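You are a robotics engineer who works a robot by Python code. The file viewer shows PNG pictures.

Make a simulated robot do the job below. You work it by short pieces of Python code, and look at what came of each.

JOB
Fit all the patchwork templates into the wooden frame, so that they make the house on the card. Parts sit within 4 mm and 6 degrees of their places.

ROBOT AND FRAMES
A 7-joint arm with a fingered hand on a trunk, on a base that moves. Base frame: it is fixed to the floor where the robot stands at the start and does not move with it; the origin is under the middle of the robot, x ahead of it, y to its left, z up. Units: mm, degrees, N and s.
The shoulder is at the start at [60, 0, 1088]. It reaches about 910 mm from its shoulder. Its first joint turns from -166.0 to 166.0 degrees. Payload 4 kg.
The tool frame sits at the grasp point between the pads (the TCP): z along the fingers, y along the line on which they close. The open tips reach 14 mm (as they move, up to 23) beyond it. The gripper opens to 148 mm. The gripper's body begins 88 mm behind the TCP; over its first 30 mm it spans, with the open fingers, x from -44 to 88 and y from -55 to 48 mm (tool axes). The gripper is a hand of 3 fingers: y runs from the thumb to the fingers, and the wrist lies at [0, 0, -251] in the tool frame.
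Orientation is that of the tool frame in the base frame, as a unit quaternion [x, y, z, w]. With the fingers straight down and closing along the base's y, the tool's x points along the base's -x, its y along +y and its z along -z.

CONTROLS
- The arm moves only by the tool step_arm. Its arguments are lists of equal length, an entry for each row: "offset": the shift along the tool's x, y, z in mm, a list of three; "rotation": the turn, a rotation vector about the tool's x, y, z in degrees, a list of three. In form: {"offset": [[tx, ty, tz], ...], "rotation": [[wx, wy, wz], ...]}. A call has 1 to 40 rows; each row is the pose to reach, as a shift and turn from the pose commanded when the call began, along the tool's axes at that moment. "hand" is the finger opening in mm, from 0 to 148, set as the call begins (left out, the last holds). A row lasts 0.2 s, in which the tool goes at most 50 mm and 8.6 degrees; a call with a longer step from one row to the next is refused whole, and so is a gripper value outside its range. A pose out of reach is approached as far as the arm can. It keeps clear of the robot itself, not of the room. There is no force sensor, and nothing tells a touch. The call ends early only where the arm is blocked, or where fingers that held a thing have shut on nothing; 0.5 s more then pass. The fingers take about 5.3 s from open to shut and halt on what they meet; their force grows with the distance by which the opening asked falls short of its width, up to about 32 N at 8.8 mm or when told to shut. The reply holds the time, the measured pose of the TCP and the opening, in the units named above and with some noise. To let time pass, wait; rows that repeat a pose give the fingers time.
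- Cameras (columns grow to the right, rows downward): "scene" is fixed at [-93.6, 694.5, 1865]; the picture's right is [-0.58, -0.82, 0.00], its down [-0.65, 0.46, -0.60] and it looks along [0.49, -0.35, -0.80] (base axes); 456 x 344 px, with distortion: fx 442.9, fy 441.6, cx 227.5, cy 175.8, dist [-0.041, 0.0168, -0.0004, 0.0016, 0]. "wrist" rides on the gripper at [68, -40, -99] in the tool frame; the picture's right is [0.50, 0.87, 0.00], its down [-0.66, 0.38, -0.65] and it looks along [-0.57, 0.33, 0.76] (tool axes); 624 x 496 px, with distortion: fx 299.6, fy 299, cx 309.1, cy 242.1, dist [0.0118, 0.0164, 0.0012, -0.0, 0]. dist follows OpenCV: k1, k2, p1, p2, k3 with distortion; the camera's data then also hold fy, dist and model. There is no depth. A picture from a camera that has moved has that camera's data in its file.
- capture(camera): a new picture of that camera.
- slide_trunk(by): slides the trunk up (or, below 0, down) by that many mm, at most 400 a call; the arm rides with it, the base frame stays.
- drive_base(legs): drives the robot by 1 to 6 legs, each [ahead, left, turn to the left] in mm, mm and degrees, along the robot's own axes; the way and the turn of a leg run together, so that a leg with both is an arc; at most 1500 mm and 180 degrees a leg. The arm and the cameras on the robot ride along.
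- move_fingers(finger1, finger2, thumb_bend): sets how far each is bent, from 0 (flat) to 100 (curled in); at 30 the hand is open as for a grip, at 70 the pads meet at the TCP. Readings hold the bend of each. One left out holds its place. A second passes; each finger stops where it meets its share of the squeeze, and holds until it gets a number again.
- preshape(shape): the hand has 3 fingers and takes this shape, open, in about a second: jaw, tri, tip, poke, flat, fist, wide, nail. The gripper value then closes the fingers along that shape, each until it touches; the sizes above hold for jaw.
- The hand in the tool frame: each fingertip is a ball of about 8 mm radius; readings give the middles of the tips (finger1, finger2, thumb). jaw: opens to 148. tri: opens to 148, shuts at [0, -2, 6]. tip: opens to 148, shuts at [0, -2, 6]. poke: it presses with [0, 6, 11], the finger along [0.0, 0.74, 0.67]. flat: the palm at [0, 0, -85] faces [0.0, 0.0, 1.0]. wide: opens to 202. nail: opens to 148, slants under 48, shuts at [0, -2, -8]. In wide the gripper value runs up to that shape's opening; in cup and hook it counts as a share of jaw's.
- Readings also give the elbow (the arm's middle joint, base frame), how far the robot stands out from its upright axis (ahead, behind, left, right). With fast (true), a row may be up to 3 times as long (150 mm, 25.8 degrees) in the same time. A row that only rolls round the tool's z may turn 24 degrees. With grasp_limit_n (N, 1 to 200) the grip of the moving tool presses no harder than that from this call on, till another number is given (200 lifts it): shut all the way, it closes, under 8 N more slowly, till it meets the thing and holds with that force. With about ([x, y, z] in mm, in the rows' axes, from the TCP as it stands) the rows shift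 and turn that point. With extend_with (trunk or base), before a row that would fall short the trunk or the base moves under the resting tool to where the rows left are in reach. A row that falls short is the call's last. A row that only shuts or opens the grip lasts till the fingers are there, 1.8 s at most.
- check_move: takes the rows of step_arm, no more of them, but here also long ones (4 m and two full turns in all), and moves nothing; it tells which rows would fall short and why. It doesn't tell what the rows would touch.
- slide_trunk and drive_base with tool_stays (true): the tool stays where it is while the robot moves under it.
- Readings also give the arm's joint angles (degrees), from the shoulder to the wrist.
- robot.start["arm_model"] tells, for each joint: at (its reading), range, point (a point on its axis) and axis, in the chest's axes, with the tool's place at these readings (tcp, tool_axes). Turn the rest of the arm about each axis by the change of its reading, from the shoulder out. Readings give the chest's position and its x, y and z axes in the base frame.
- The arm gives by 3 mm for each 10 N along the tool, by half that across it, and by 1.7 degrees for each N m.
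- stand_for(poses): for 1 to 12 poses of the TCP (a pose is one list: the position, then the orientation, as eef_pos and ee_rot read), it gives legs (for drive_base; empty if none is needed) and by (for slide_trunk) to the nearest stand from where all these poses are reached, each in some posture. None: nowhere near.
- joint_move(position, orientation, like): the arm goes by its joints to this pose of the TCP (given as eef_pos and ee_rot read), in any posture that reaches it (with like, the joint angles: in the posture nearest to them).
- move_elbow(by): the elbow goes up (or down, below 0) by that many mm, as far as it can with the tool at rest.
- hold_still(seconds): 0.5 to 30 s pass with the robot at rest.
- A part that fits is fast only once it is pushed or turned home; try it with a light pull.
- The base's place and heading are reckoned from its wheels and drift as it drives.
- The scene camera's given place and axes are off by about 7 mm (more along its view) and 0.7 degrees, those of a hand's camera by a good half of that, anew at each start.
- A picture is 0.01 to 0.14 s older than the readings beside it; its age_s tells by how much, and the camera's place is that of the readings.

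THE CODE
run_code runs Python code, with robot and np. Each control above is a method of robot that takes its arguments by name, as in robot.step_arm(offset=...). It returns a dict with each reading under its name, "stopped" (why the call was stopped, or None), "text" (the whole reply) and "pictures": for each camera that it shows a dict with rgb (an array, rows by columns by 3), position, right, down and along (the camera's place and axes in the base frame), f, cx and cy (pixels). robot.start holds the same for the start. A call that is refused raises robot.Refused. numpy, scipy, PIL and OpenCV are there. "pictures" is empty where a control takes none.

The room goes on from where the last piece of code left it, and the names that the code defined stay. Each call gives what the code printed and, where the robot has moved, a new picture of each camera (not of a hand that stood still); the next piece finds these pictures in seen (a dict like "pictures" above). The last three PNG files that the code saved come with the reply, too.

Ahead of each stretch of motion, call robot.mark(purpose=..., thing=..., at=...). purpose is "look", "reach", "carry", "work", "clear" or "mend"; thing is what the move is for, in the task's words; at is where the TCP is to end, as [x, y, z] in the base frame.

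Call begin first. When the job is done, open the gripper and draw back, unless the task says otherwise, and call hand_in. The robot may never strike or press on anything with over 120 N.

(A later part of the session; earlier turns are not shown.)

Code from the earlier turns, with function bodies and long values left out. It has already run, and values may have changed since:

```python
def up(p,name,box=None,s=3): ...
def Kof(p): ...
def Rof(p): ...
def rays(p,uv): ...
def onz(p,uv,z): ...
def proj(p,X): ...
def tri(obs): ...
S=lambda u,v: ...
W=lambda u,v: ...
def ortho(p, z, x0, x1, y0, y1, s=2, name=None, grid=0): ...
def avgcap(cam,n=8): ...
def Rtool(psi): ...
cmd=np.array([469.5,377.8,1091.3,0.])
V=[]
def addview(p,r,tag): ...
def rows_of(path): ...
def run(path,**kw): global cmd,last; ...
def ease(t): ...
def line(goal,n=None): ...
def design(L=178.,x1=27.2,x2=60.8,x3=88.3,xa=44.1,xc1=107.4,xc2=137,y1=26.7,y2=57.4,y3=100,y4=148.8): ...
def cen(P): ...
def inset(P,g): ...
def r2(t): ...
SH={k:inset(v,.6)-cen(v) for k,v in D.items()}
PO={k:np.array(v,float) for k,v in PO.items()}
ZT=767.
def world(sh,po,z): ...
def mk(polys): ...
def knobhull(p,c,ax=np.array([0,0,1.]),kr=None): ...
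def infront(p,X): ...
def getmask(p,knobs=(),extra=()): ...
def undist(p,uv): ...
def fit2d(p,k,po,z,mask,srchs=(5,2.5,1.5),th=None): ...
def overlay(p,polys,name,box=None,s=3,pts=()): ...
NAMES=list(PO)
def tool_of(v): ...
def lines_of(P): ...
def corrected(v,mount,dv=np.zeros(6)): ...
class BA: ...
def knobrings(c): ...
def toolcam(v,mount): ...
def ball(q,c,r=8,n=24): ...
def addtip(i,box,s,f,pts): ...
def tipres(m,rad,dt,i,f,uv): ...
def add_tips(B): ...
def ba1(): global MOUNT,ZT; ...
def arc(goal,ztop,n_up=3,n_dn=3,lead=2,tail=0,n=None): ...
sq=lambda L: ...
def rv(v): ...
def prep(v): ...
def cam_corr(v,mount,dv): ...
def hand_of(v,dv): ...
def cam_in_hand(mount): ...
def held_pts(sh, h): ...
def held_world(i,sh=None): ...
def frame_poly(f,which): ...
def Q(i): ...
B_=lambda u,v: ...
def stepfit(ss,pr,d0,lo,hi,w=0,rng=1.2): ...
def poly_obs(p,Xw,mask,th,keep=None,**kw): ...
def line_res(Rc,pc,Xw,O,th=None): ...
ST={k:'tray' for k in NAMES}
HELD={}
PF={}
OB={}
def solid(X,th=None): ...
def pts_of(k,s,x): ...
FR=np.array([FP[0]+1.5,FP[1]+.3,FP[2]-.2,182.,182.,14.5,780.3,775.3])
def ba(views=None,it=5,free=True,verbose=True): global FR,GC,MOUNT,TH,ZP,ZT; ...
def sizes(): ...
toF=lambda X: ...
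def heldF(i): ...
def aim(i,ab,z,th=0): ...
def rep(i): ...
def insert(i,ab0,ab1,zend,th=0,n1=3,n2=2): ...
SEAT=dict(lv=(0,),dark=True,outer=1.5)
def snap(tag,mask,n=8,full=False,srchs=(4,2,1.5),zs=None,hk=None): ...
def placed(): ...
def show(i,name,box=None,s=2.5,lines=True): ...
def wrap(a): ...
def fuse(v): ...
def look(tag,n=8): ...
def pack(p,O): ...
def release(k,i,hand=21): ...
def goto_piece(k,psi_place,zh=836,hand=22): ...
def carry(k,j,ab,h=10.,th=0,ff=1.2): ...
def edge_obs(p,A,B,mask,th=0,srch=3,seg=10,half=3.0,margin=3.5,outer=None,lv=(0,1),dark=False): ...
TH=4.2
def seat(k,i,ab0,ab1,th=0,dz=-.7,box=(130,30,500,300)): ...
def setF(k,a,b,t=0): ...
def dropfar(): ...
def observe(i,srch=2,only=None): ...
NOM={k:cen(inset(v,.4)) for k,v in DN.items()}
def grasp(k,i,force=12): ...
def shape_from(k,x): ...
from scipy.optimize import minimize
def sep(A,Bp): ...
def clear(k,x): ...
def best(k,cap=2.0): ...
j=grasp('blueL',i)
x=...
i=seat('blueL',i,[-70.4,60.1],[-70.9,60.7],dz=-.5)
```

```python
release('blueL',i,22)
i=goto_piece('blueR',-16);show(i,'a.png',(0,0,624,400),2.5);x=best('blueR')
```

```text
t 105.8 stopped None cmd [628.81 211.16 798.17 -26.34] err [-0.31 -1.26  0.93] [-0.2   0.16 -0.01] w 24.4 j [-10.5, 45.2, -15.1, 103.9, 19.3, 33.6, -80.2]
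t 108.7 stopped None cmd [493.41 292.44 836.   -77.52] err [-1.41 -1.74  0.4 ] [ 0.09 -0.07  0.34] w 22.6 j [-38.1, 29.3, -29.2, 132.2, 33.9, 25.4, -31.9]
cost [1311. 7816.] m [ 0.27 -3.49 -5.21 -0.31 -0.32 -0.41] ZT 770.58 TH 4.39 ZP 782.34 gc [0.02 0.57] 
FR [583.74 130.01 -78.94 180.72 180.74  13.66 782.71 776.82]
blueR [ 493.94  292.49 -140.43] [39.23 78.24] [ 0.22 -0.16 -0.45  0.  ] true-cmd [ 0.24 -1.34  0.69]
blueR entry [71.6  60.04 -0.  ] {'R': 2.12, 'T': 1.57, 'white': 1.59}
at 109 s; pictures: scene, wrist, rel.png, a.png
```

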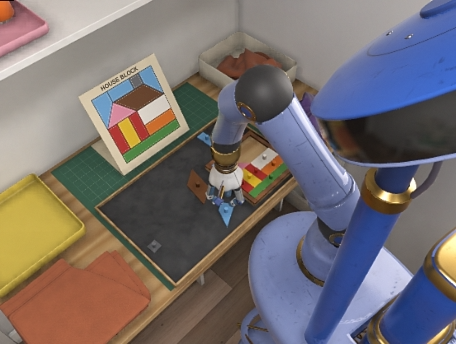

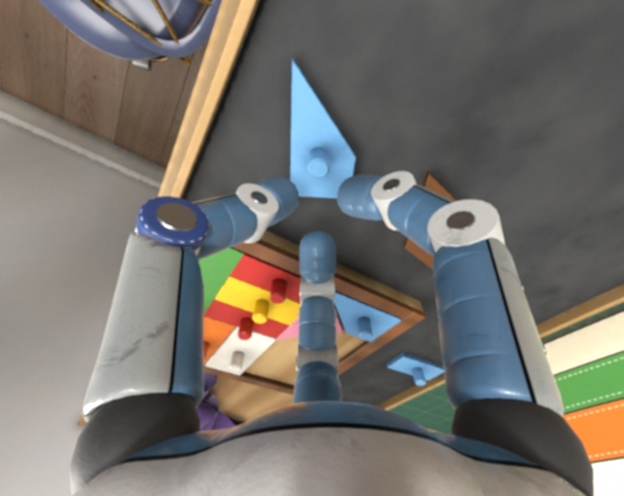

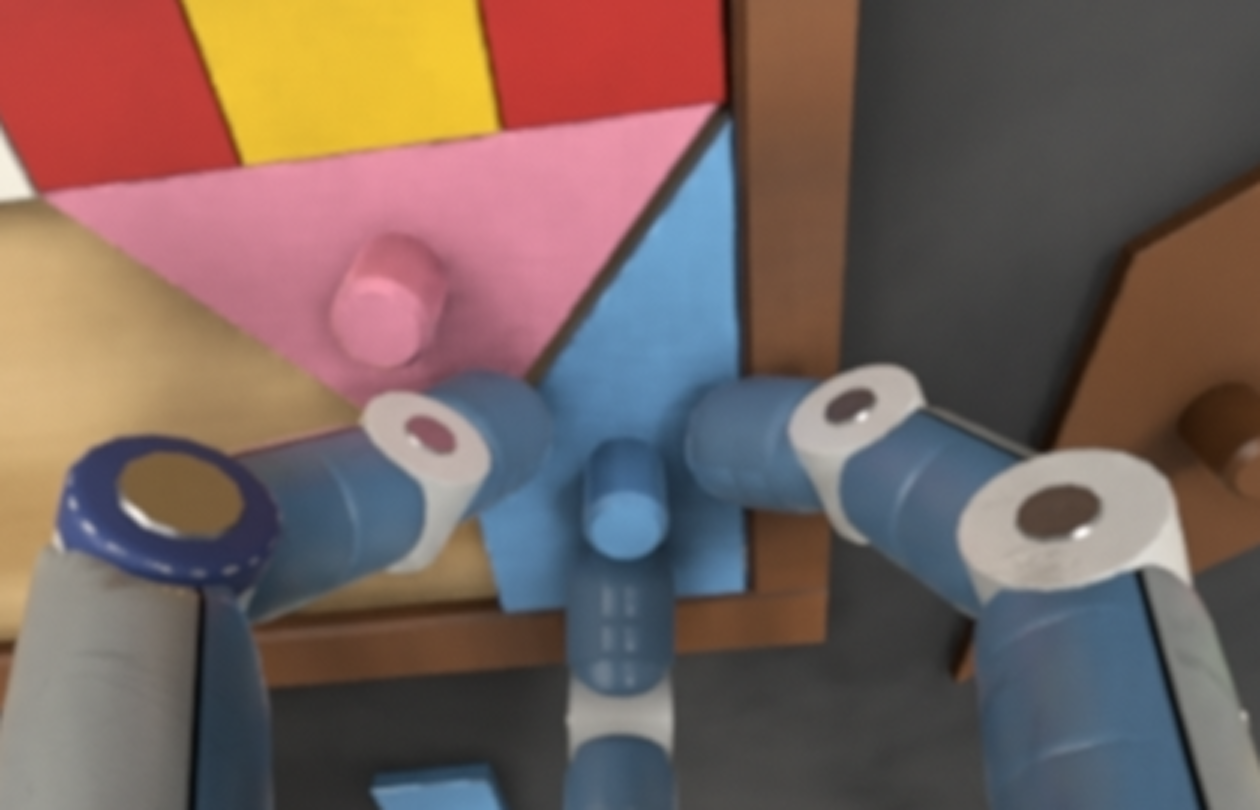

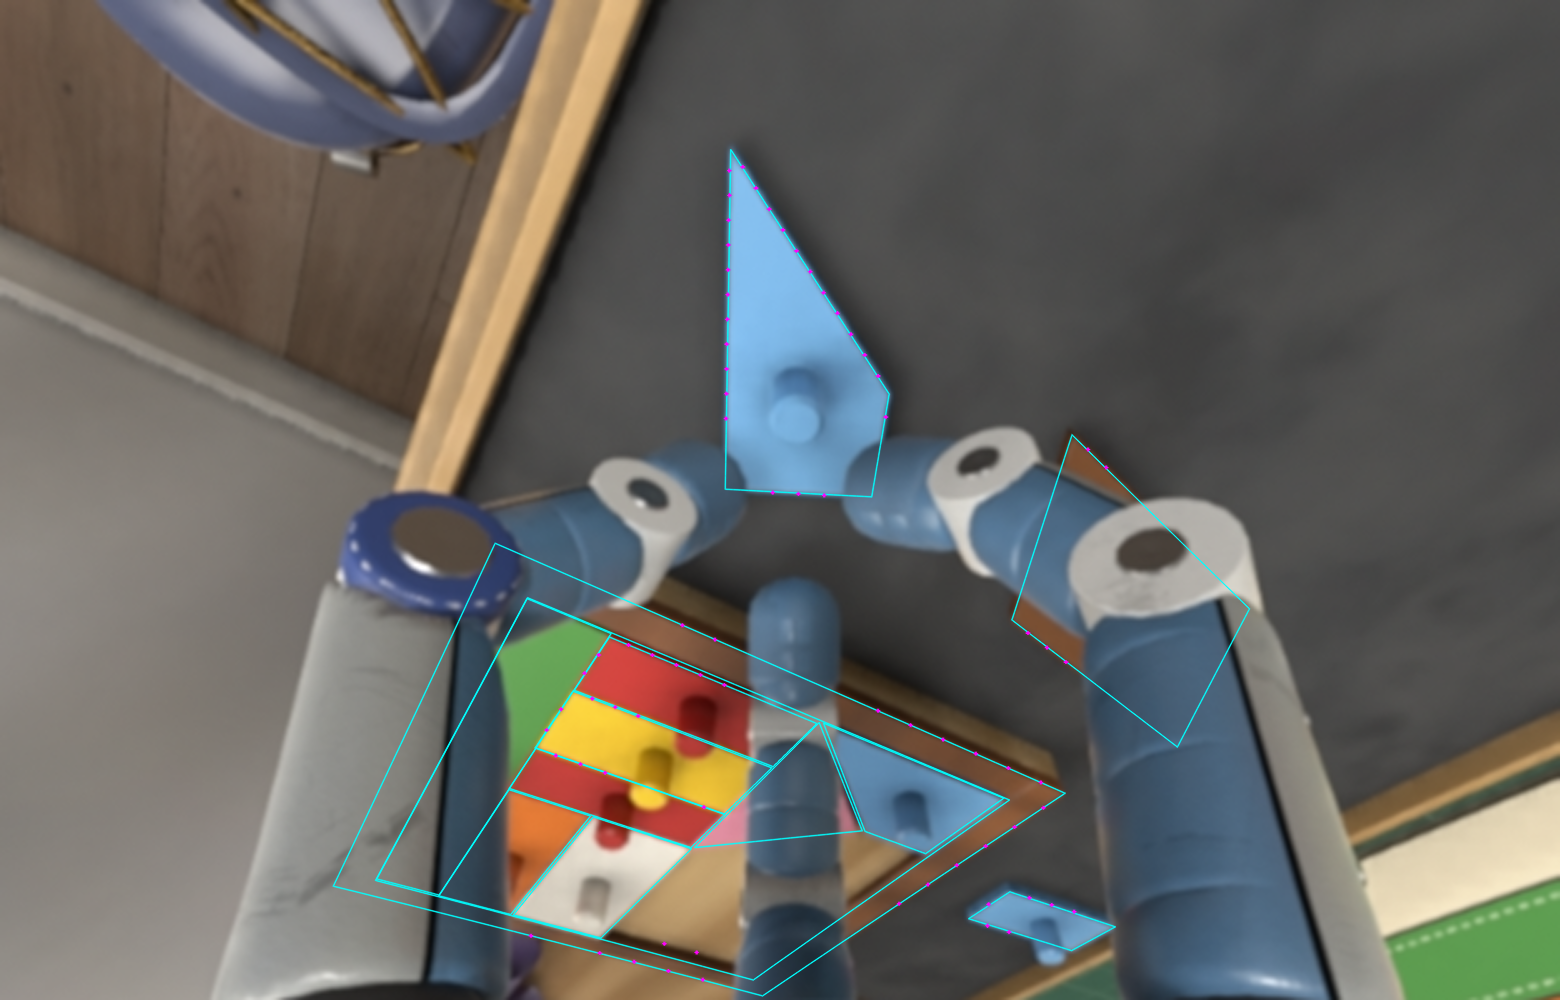

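```python
j=grasp('blueR',i)
if 4<last['width']<12.5:
    i=carry('blueR',j,x[:2],ff=.2,h=9);placed();show(i,'a.png',(124,0,624,370),3);x=best('blueR')
```

```text
t 110.2 stopped None cmd [493.22 293.32 788.04 -77.52] err [-0.12 -0.42 -1.34] [ 0.09 -0.07 -0.14] w 22.6 j [-30.1, 36.6, -19.5, 131.4, 41.0, 17.7, -37.6]
t 111.6 stopped None cmd [493.22 293.32 788.04 -77.52] err [-0.22 -0.32 -1.24] [ 0.09 -0.07 -0.14] w 9.2 j [-30.1, 36.5, -19.5, 131.4, 41.0, 17.7, -37.6]
grip [  1.03   0.29 -16.27  -0.55  -0.58 -68.  ] shift [ 0.51 -0.55] true-cmd [ 0.75 -0.37 -1.06]
t 115.8 stopped None cmd [656.27  70.7  807.98 -11.14] err [ 0.73 -1.3   0.92] [ 0.21 -0.25  0.12] w 9.3 j [8.1, 49.3, -12.9, 91.4, 15.3, 40.8, -107.3]
cost [1380. 8078.] m [ 0.32 -3.52 -5.22 -0.32 -0.3  -0.42] ZT 770.62 TH 4.4 ZP 782.39 gc [0.04 0.51] 
FR [583.69 130.01 -78.93 180.7  180.71  13.66 782.74 776.86]
blueR h [  0.22   0.1  -16.09  -1.01  -2.46 -67.74] pose [73.63 60.68  0.32] 792.3159867033693 corners [[90.6, 11.31, 8.4], [90.08, 89.52, 11.05], [50.86, 89.3, 9.87], [51.05, 59.91, 8.87]] true-cmd [ 0.46 -1.15  0.41] dv [-0.2  -0.32 -0.18  0.01 -0.01  0.16]
green [  0.02 -77.55] 0.05 [[-89.6, -90.33], [89.67, -90.17], [89.65, -64.77], [-89.63, -64.93]]
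redA [-74.55 -28.13] -0.44 [[-88.41, -64.59], [-61.24, -64.79], [-60.69, 8.33], [-87.85, 8.54]]
redB [-13.86 -28.36] -0.76 [[-27.91, -64.79], [-0.79, -65.15], [0.19, 8.06], [-26.94, 8.43]]
yellow [-44.13 -28.46] 0.66 [[-60.43, -65.32], [-26.98, -64.94], [-27.82, 8.39], [-61.28, 8.01]]
white [ 45.5 -11.6] 0.04 [[0.97, -32.29], [90.05, -32.22], [90.02, 9.09], [0.94, 9.02]]
orange [ 45.66 -49.06] 0.04 [[1.0, -64.72], [90.34, -64.65], [90.32, -33.4], [0.98, -33.46]]
pink [-43.72  25.2 ] -0.21 [[-88.0, 9.08], [0.41, 8.75], [-43.58, 57.77]]
blueL [-70.26  60.63] 0.75 [[-88.37, 10.84], [-44.81, 60.32], [-45.19, 89.75], [-89.39, 89.17]]
blueR entry [71.64 60.09  0.  ] {'R': 2.05, 'T': 1.5, 'white': 1.51}
at 116 s; pictures: scene, wrist, a.png
```

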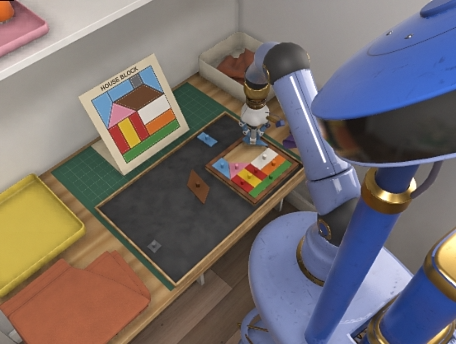

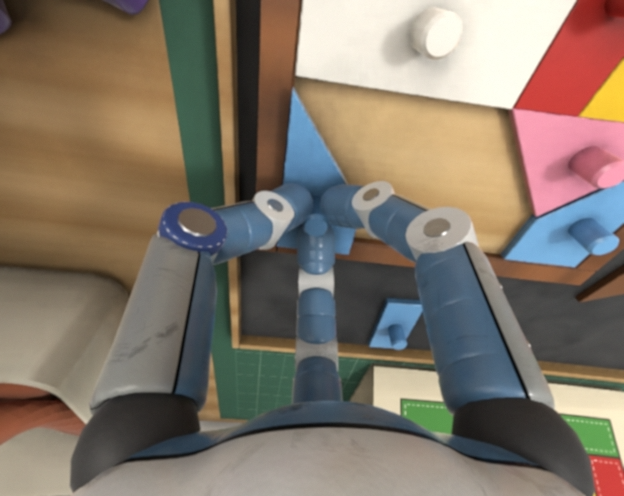

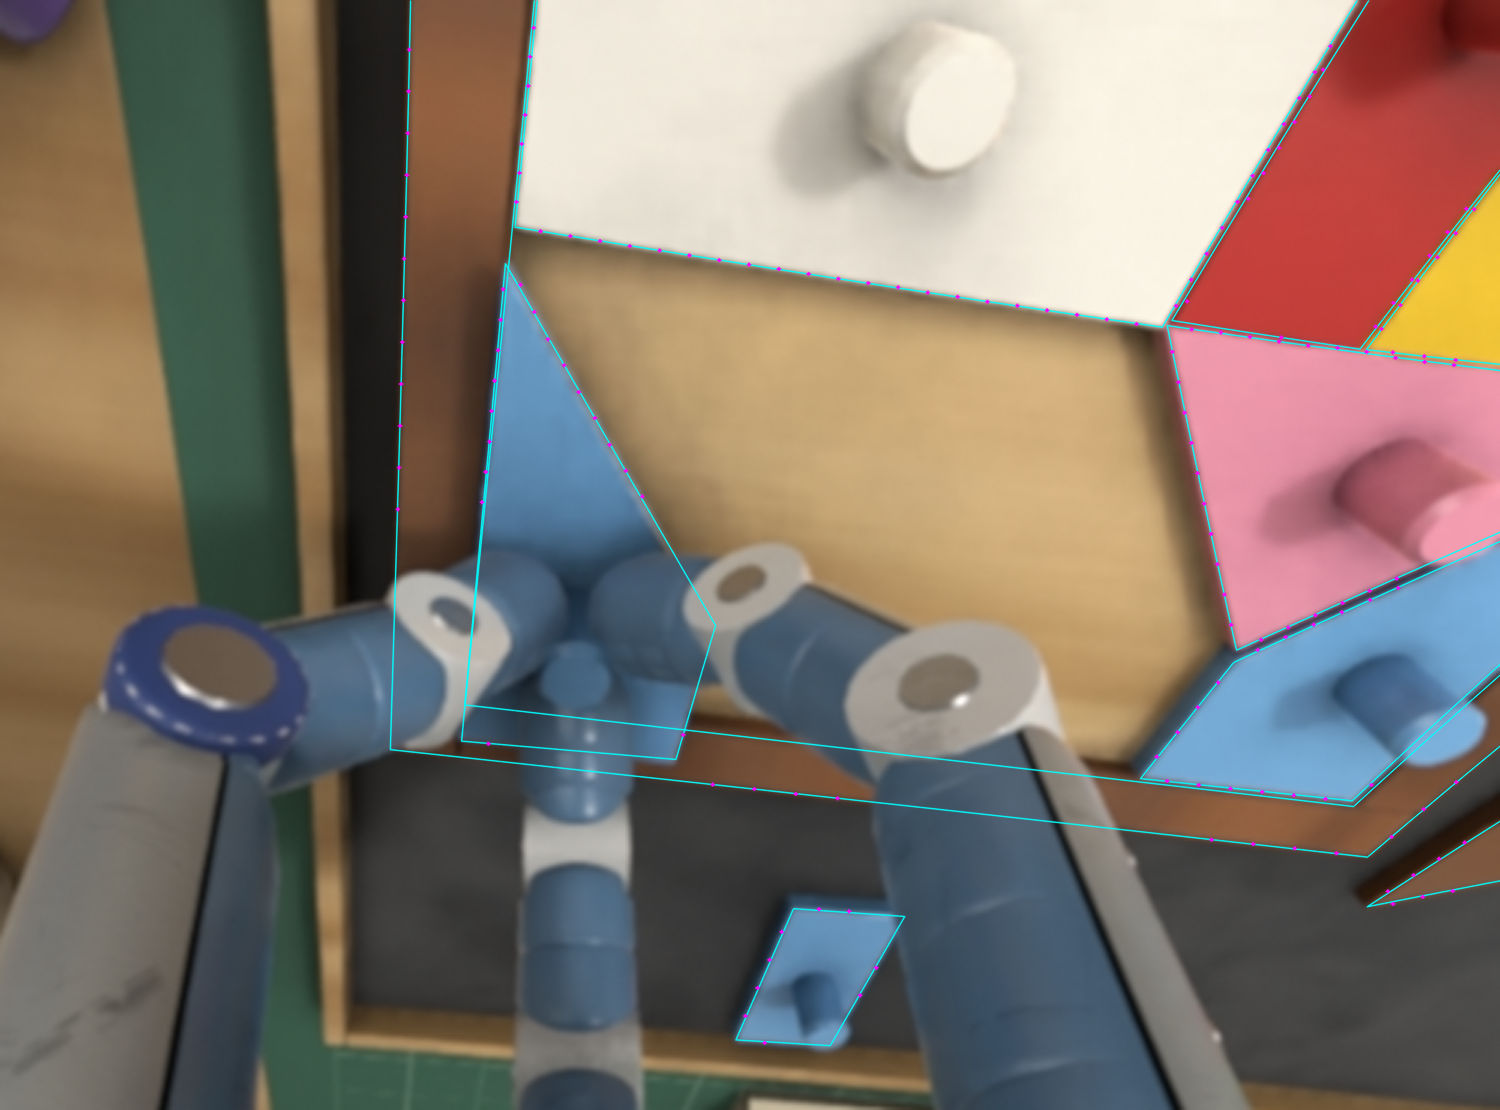

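```python
O=OB[i,'blueR'];print(O['e'],O['w'],O['d'])
keep=O['w']<1;OB[i,'blueR']={a:b[keep] for a,b in O.items()}
ba([i],free=False);rep(i);print(HELD[j])
X=held_world(i);overlay(Q(i),[X,X-[0,0,TH]],'a.png',(255,75,385,265),6);up(V[i],'b.png',(255,75,385,265),6)
```

```text
[0 0 0 0 0 0 0 0 1 2 3 3 3 3 3 3 3 3 3] [0.   0.   0.   0.   0.   0.   0.   0.   0.   0.   1.75 1.79 1.82 1.86 1.89 1.93 1.97 2.   2.04] [ 0.   -0.11 -0.16  0.11  0.17 -0.07  0.24  0.61  0.08 -0.01  0.49  0.08 -0.25 -0.02 -0.31 -0.09 -0.37  0.29  0.85]
blueR h [  0.36   0.18 -16.09  -1.1   -2.22 -67.7 ] pose [73.61 60.79  0.36] 792.3173538576265 corners [[90.62, 11.42, 8.62], [90.05, 89.64, 10.92], [50.83, 89.39, 9.74], [51.04, 60.0, 8.88]] true-cmd [ 0.46 -1.15  0.41] dv [-0.21 -0.33 -0.19  0.02 -0.01  0.15]
('blueR', array([  0.98,   0.26, -16.18,  -0.52,  -0.52, -68.03]))
at 116 s; pictures: a.png, b.png
```

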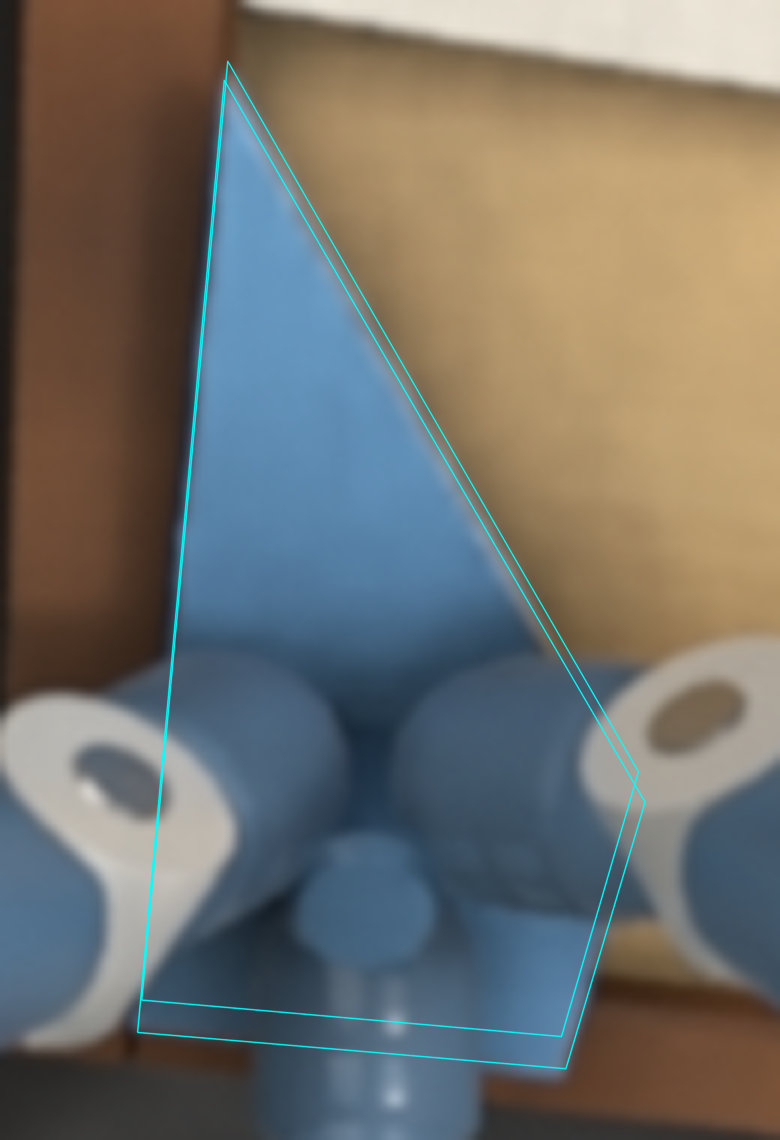

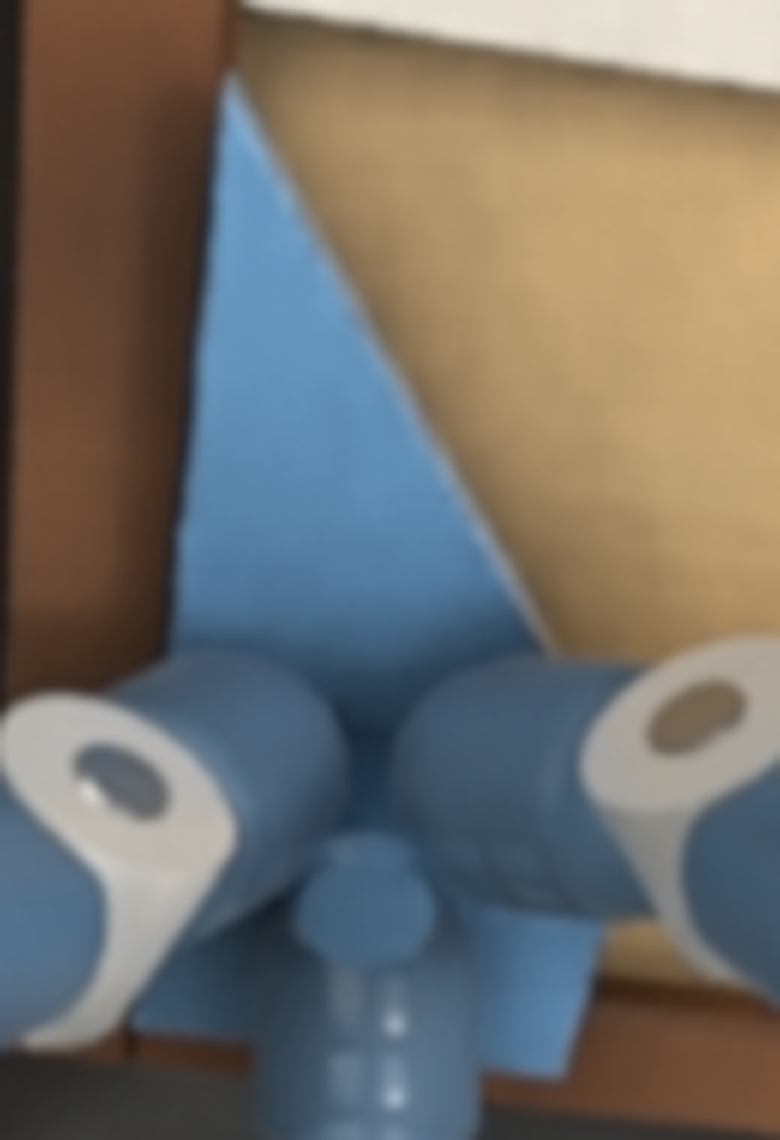

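```python
def manual(i,k,box,s,items):
    O=OB[i,k];M=pack(V[i],[dict(t=.5,uv=(np.array(q)+.5)/s-.5+box[:2],w=0.,d=0.,l=l,wt=1.,cin=np.zeros(3),cout=np.zeros(3),e=e) for e,l,q in items])
    OB[i,k]={a:np.concatenate([O[a],M[a]]) for a in O}
O['l']=(O['w']>1).astype(int);OB[i,'blueR']=O
manual(i,'blueR',(255,75),6,[(1,0,(500,1072)),(1,0,(545,1077)),(1,0,(200,1038))])
ba([i],free=False);rep(i)
X=held_world(i);overlay(Q(i),[X,X-[0,0,TH]],'a.png',(255,75,385,265),6)
i=seat('blueR',i,[71.8,60.0],[73.9,61.6],dz=-.4)
```

```text
blueR h [  1.28   0.09 -16.04   0.4   -1.04 -67.79] pose [73.72 61.5   0.3 ] 792.3551078491121 corners [[90.62, 12.1, 8.58], [90.22, 90.34, 10.15], [50.98, 90.14, 10.24], [51.13, 60.74, 9.65]] true-cmd [ 0.45 -1.16  0.41] dv [-0.21 -0.33 -0.19  0.02 -0.01  0.15]
t 117.1 stopped None cmd [656.41  70.54 798.26 -11.44] err [-0.81 -0.94  0.04] [ 0.    0.   -0.04] w 9.4 j [8.2, 50.5, -12.8, 91.2, 15.4, 40.0, -106.7]
blueR h [  0.73   0.29 -16.04  -1.21  -1.5  -67.88] pose [73.04 60.49 -0.41] 782.4650341426235 corners [[89.35, 10.88, -0.47], [89.88, 89.13, 0.57], [50.65, 89.41, -0.53], [50.45, 60.0, -0.92]] true-cmd [-0.28 -0.49  0.24] dv [-0.47  0.24  0.12  0.01 -0.01  0.11]
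at 117 s; pictures: scene, wrist, a.png, b.png
```

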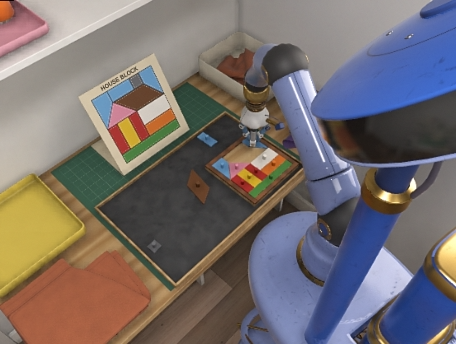

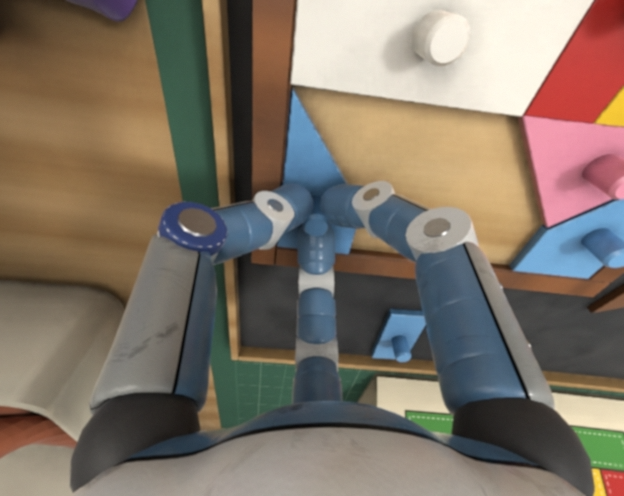

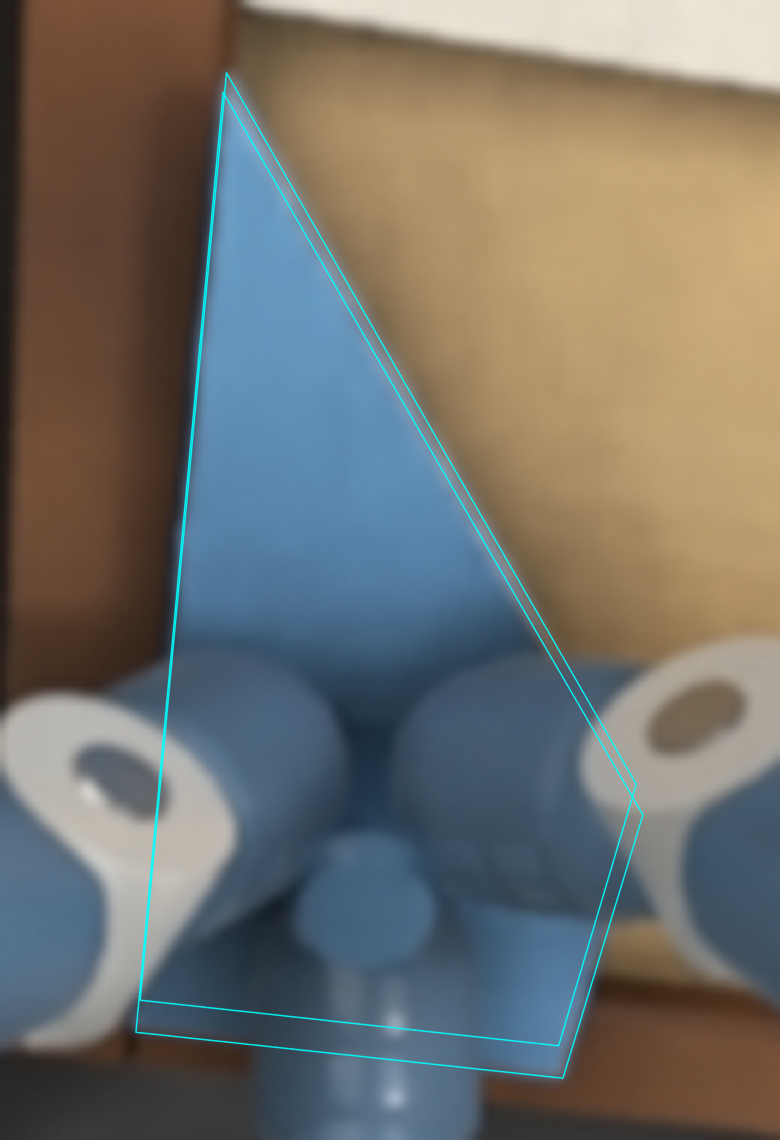

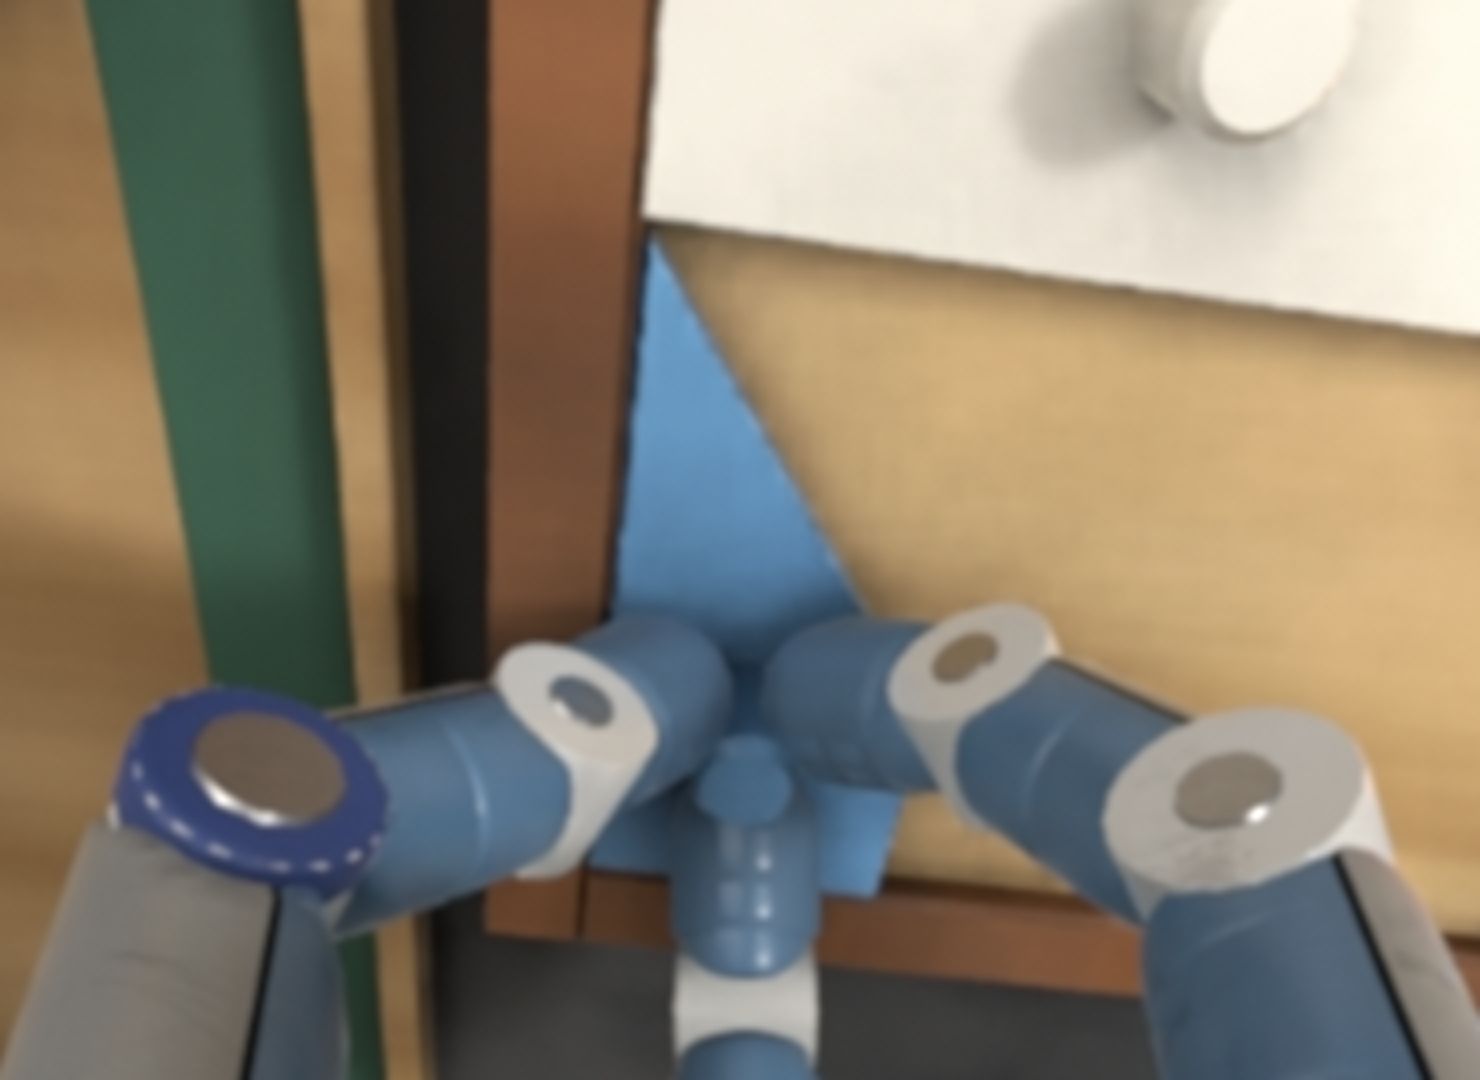

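```python
g=cmd.copy();g[:2]+=r2(FR[2])@[.9,.9];g[3]+=.3
r=run([g])
i=snap('blueR_home',7,zs=.3,hk=SEAT,srchs=(3,2,1.5));rep(i);up(V[i],'b.png',(130,30,500,300),4)
```

```text
t 117.5 stopped None cmd [657.46  69.83 798.26 -11.14] err [-0.56 -0.03  1.34] [0.01 0.11 0.12] w 9.4 j [8.3, 50.7, -12.6, 90.8, 15.3, 40.3, -107.1]
blueR h [  0.47   0.36 -15.98  -1.    -1.17 -67.73] pose [73.45 61.05  0.17] 782.6220621705984 corners [[90.25, 11.61, -0.16], [90.01, 89.86, 0.48], [50.77, 89.74, -0.38], [50.87, 60.33, -0.63]] true-cmd [-0.39 -0.25  0.34] dv [ 0.13  0.52 -0.75  0.01  0.01  0.03]
at 117 s; pictures: scene, wrist, b.png
```

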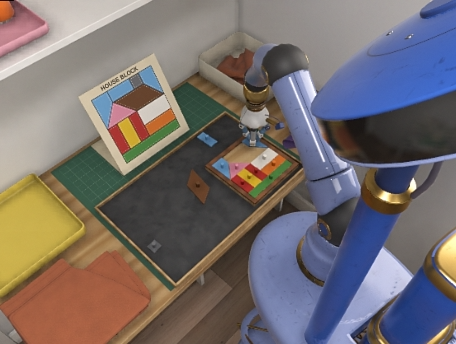

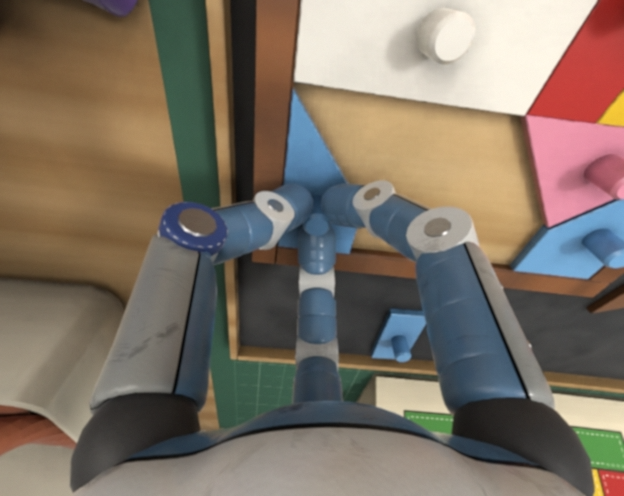

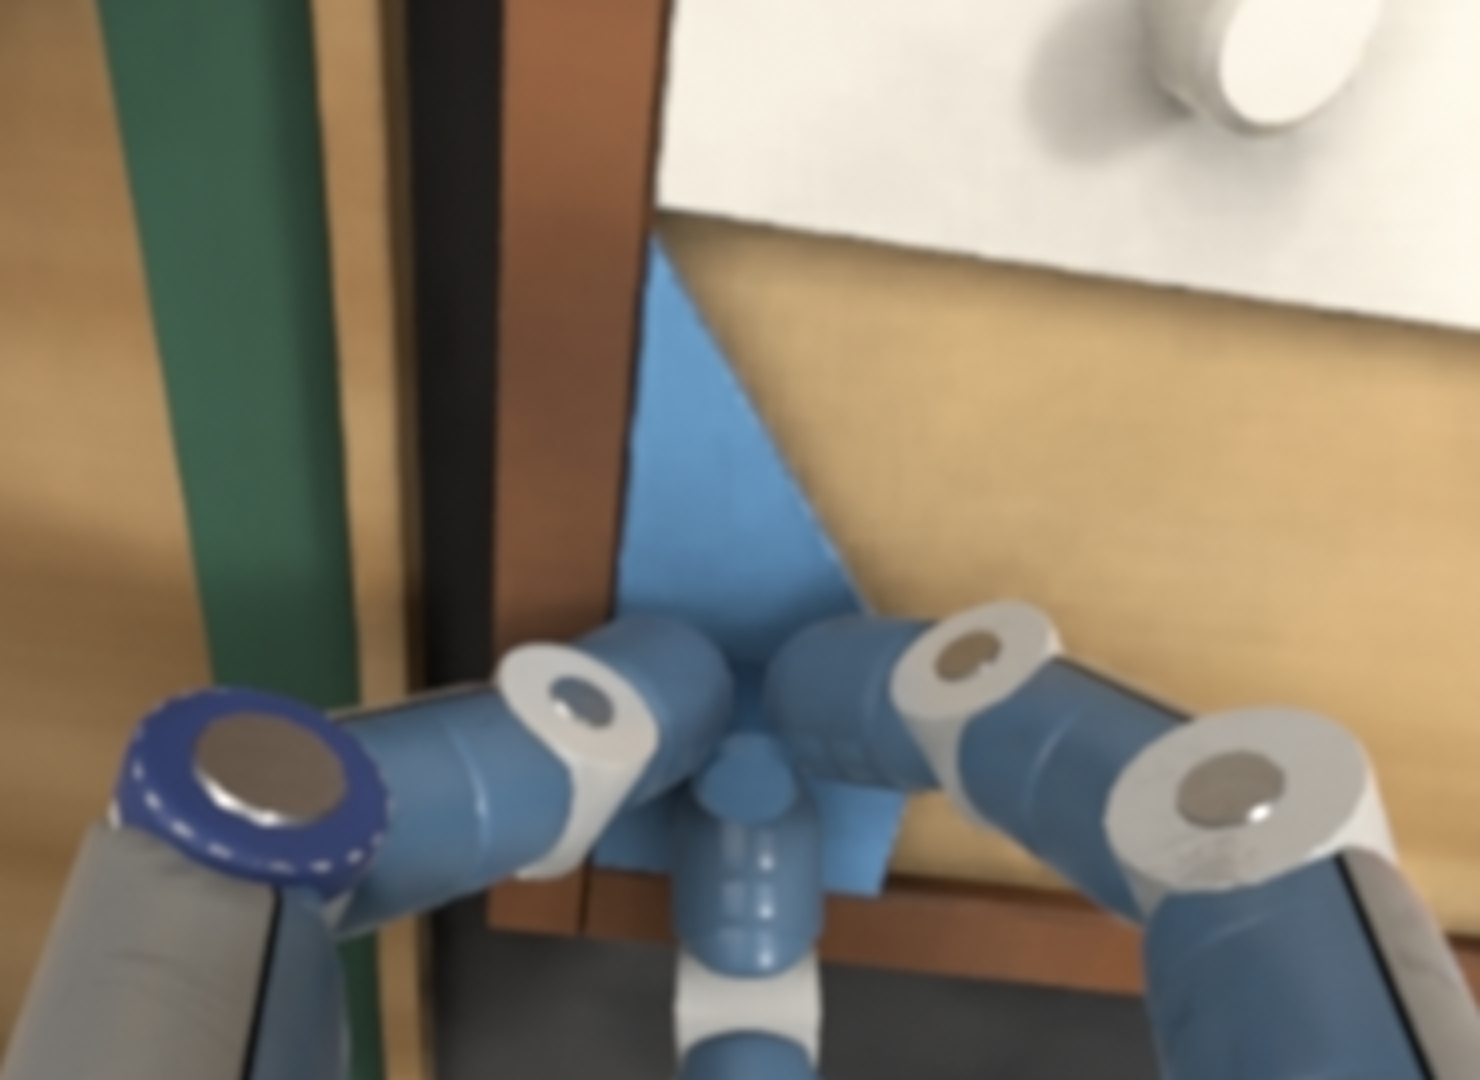

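```python
release('blueR',i,22);setF('blueR',73.6,61.4,0)
i=goto_piece('brown',14);show(i,'a.png',(0,0,624,400),2.5);x=best('brown')
```

```text
t 119.0 stopped None cmd [657.46  69.83 798.26 -11.14] err [ 0.34 -1.13  2.24] [0.   0.   0.23] w 23.8 j [8.3, 50.7, -12.7, 90.7, 15.2, 40.3, -107.1]
t 122.7 stopped None cmd [618.67 309.33 836.   -84.62] err [ 0.63 -0.33 -1.  ] [-0.32 -0.02 -0.11] w 21.2 j [-34.9, 43.6, -31.3, 104.7, 32.9, 41.0, -20.2]
cost [1471. 8564.] m [ 0.3  -3.51 -5.15 -0.32 -0.3  -0.42] ZT 770.54 TH 4.34 ZP 782.35 gc [0.16 0.49] 
FR [583.72 130.02 -78.93 180.7  180.72  13.66 782.67 776.79]
brown [ 619.19  309.35 -177.6 ] [133.12  48.97] [-0.67 -0.25 -0.37  0.52] true-cmd [ 0.58 -0.75  0.16]
brown entry [23.94 35.78 -0.6 ] {'R': 1.15, 'redB': 3.32, 'white': 1.38, 'pink': 1.22, 'blueR': 1.08, 'blueL': 1.04}
at 123 s; pictures: scene, wrist, rel.png, a.png
```

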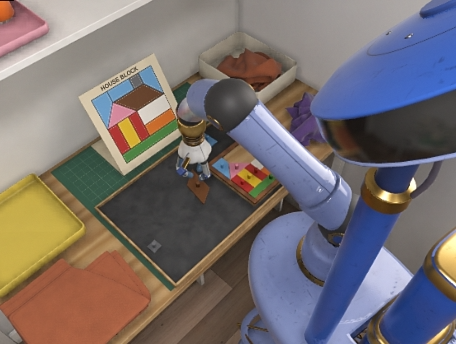

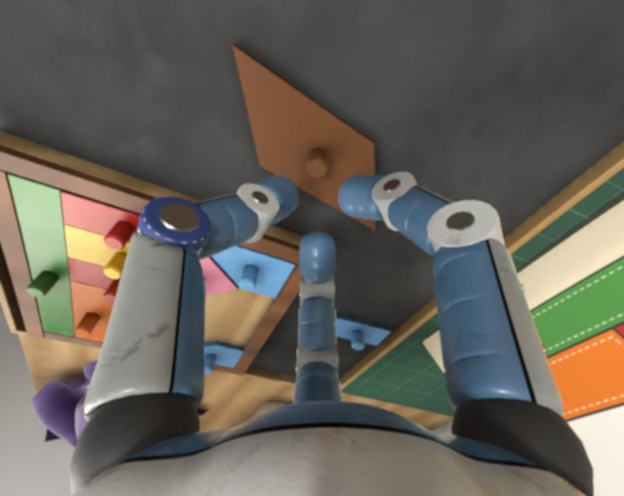

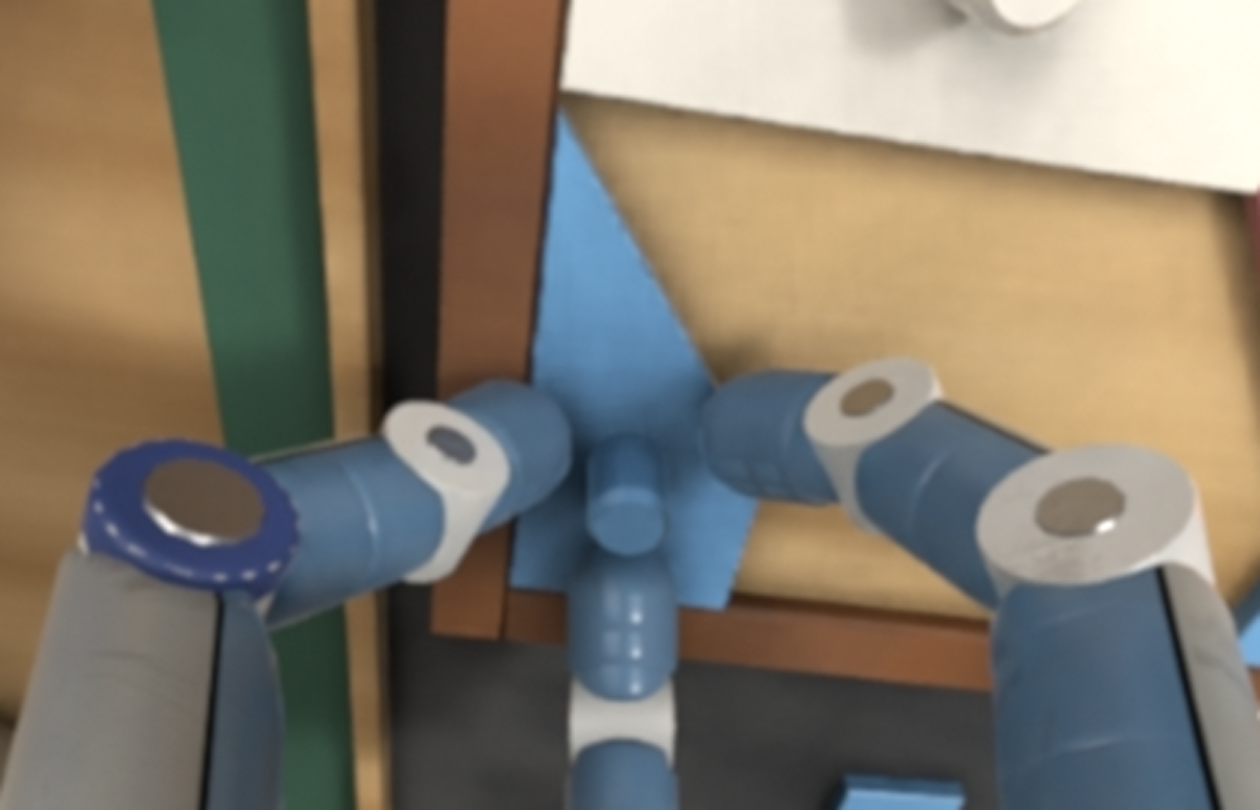

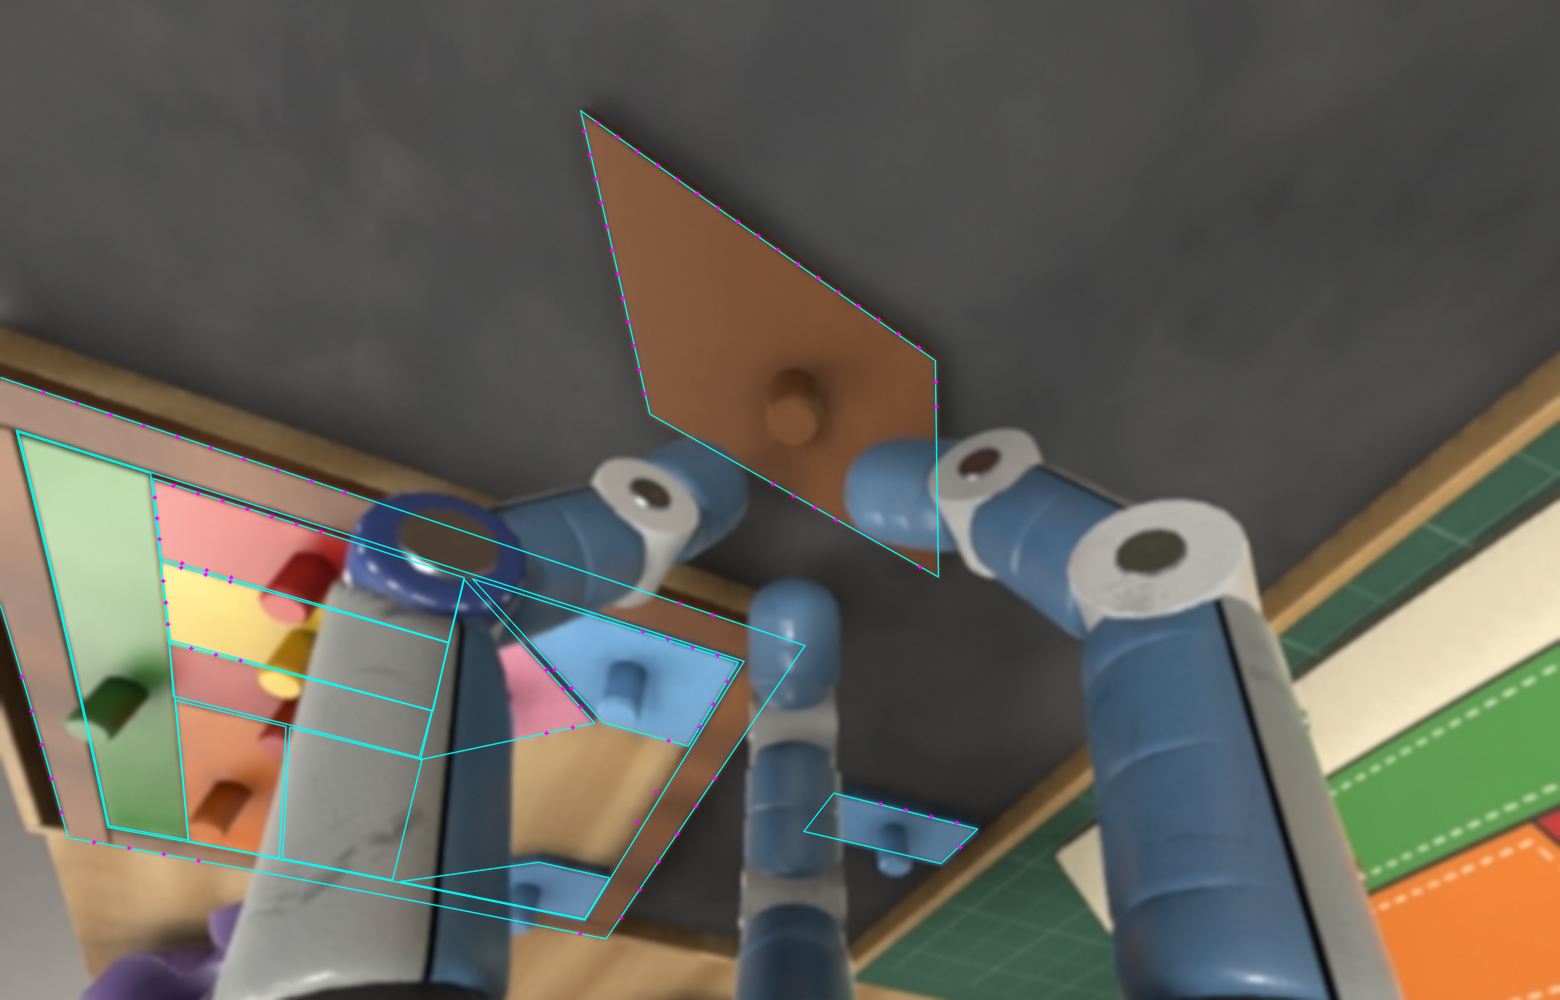

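```python
j=grasp('brown',i)
if 4<last['width']<12.5:
    i=carry('brown',j,x[:2]+[-.7,0],ff=.2,h=9,th=-.3);placed();show(i,'a.png',(60,0,560,370),3);x=best('brown');print(clear('brown',heldF(i)[0]))
```

```text
t 123.9 stopped None cmd [618.28 309.99 788.25 -84.62] err [-0.58 -0.29 -0.45] [-0.08 -0.08  0.05] w 21.2 j [-32.0, 49.0, -27.0, 104.2, 35.8, 35.5, -22.3]
t 125.2 stopped None cmd [618.28 309.99 788.25 -84.62] err [-0.68 -0.19 -0.25] [0.   0.   0.05] w 7.6 j [-32.0, 49.0, -27.0, 104.3, 35.9, 35.5, -22.4]
grip [  1.01   1.22 -16.6    0.07  -0.12 -94.99] shift [ 0.82 -1.06] true-cmd [ 0.39 -0.71 -0.95]
t 130.4 stopped None cmd [623.28 113.56 808.27  15.56] err [ 1.32 -0.56 -0.77] [-0.23 -0.03 -0.05] w 8.5 j [8.8, 43.9, -5.7, 102.3, 6.9, 34.1, -124.0]
cost [1589. 8990.] m [ 0.33 -3.51 -5.14 -0.33 -0.29 -0.43] ZT 770.54 TH 4.37 ZP 782.39 gc [0.19 0.59] 
FR [583.69 130.07 -78.92 180.68 180.69  13.67 782.68 776.8 ]
brown h [  0.75   1.19 -16.36   1.72   0.71 -94.38] pose [23.94 37.51  0.09] 791.595118834026 corners [[0.63, 12.78, 9.97], [89.43, 12.93, 7.56], [50.14, 61.79, 7.8], [-43.65, 61.64, 10.34]] true-cmd [ 1.65 -1.36 -0.31] dv [-0.12 -0.51  0.52  0.14  0.14  0.12]
green [  0.07 -77.73] 0.25 [[-89.52, -90.83], [89.77, -90.04], [89.66, -64.64], [-89.63, -65.42]]
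redA [-75.1  -27.97] 0.23 [[-88.54, -64.59], [-61.37, -64.48], [-61.66, 8.66], [-88.83, 8.55]]
redB [-13.35 -27.83] 0.3 [[-26.71, -64.51], [0.38, -64.37], [0.01, 8.86], [-27.09, 8.72]]
yellow [-43.98 -27.9 ] 0.1 [[-60.65, -64.6], [-27.19, -64.55], [-27.31, 8.81], [-60.77, 8.75]]
white [ 45.62 -11.65] 0.0 [[1.05, -32.31], [90.19, -32.31], [90.19, 9.01], [1.05, 9.0]]
orange [ 45.84 -48.87] -0.06 [[1.15, -64.44], [90.49, -64.54], [90.52, -33.29], [1.19, -33.2]]
pink [-43.22  24.87] 0.06 [[-87.43, 8.53], [1.01, 8.63], [-43.25, 57.46]]
blueR [73.64 61.57] -0.01 [[90.28, 12.14], [90.29, 90.3], [51.08, 90.3], [51.08, 60.91]]
blueL [-70.1   60.58] 0.24 [[-88.68, 10.94], [-44.63, 60.02], [-44.75, 89.49], [-89.0, 89.3]]
brown entry [23.87 35.89 -0.59] {'R': 1.27, 'redB': 2.59, 'white': 1.52, 'pink': 1.32, 'blueR': 1.21, 'blueL': 1.18}
{'L': np.float64(46.672565604729726), 'R': np.float64(0.8980709992891889), 'T': np.float64(28.549983014757565), 'green': np.float64(77.56350603707337), 'redA': np.float64(48.91291842150205), 'redB': np.float64(3.920087626707229), 'yellow': np.float64(23.35245796731347), 'white': np.float64(3.7820983883349673), 'orange': np.float64(45.97730773470093), 'pink': np.float64(2.492924406294236), 'blueR': np.float64(0.15859127584060673), 'blueL': np.float64(0.9708593118213713)}
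at 130 s; pictures: scene, wrist, a.png
```

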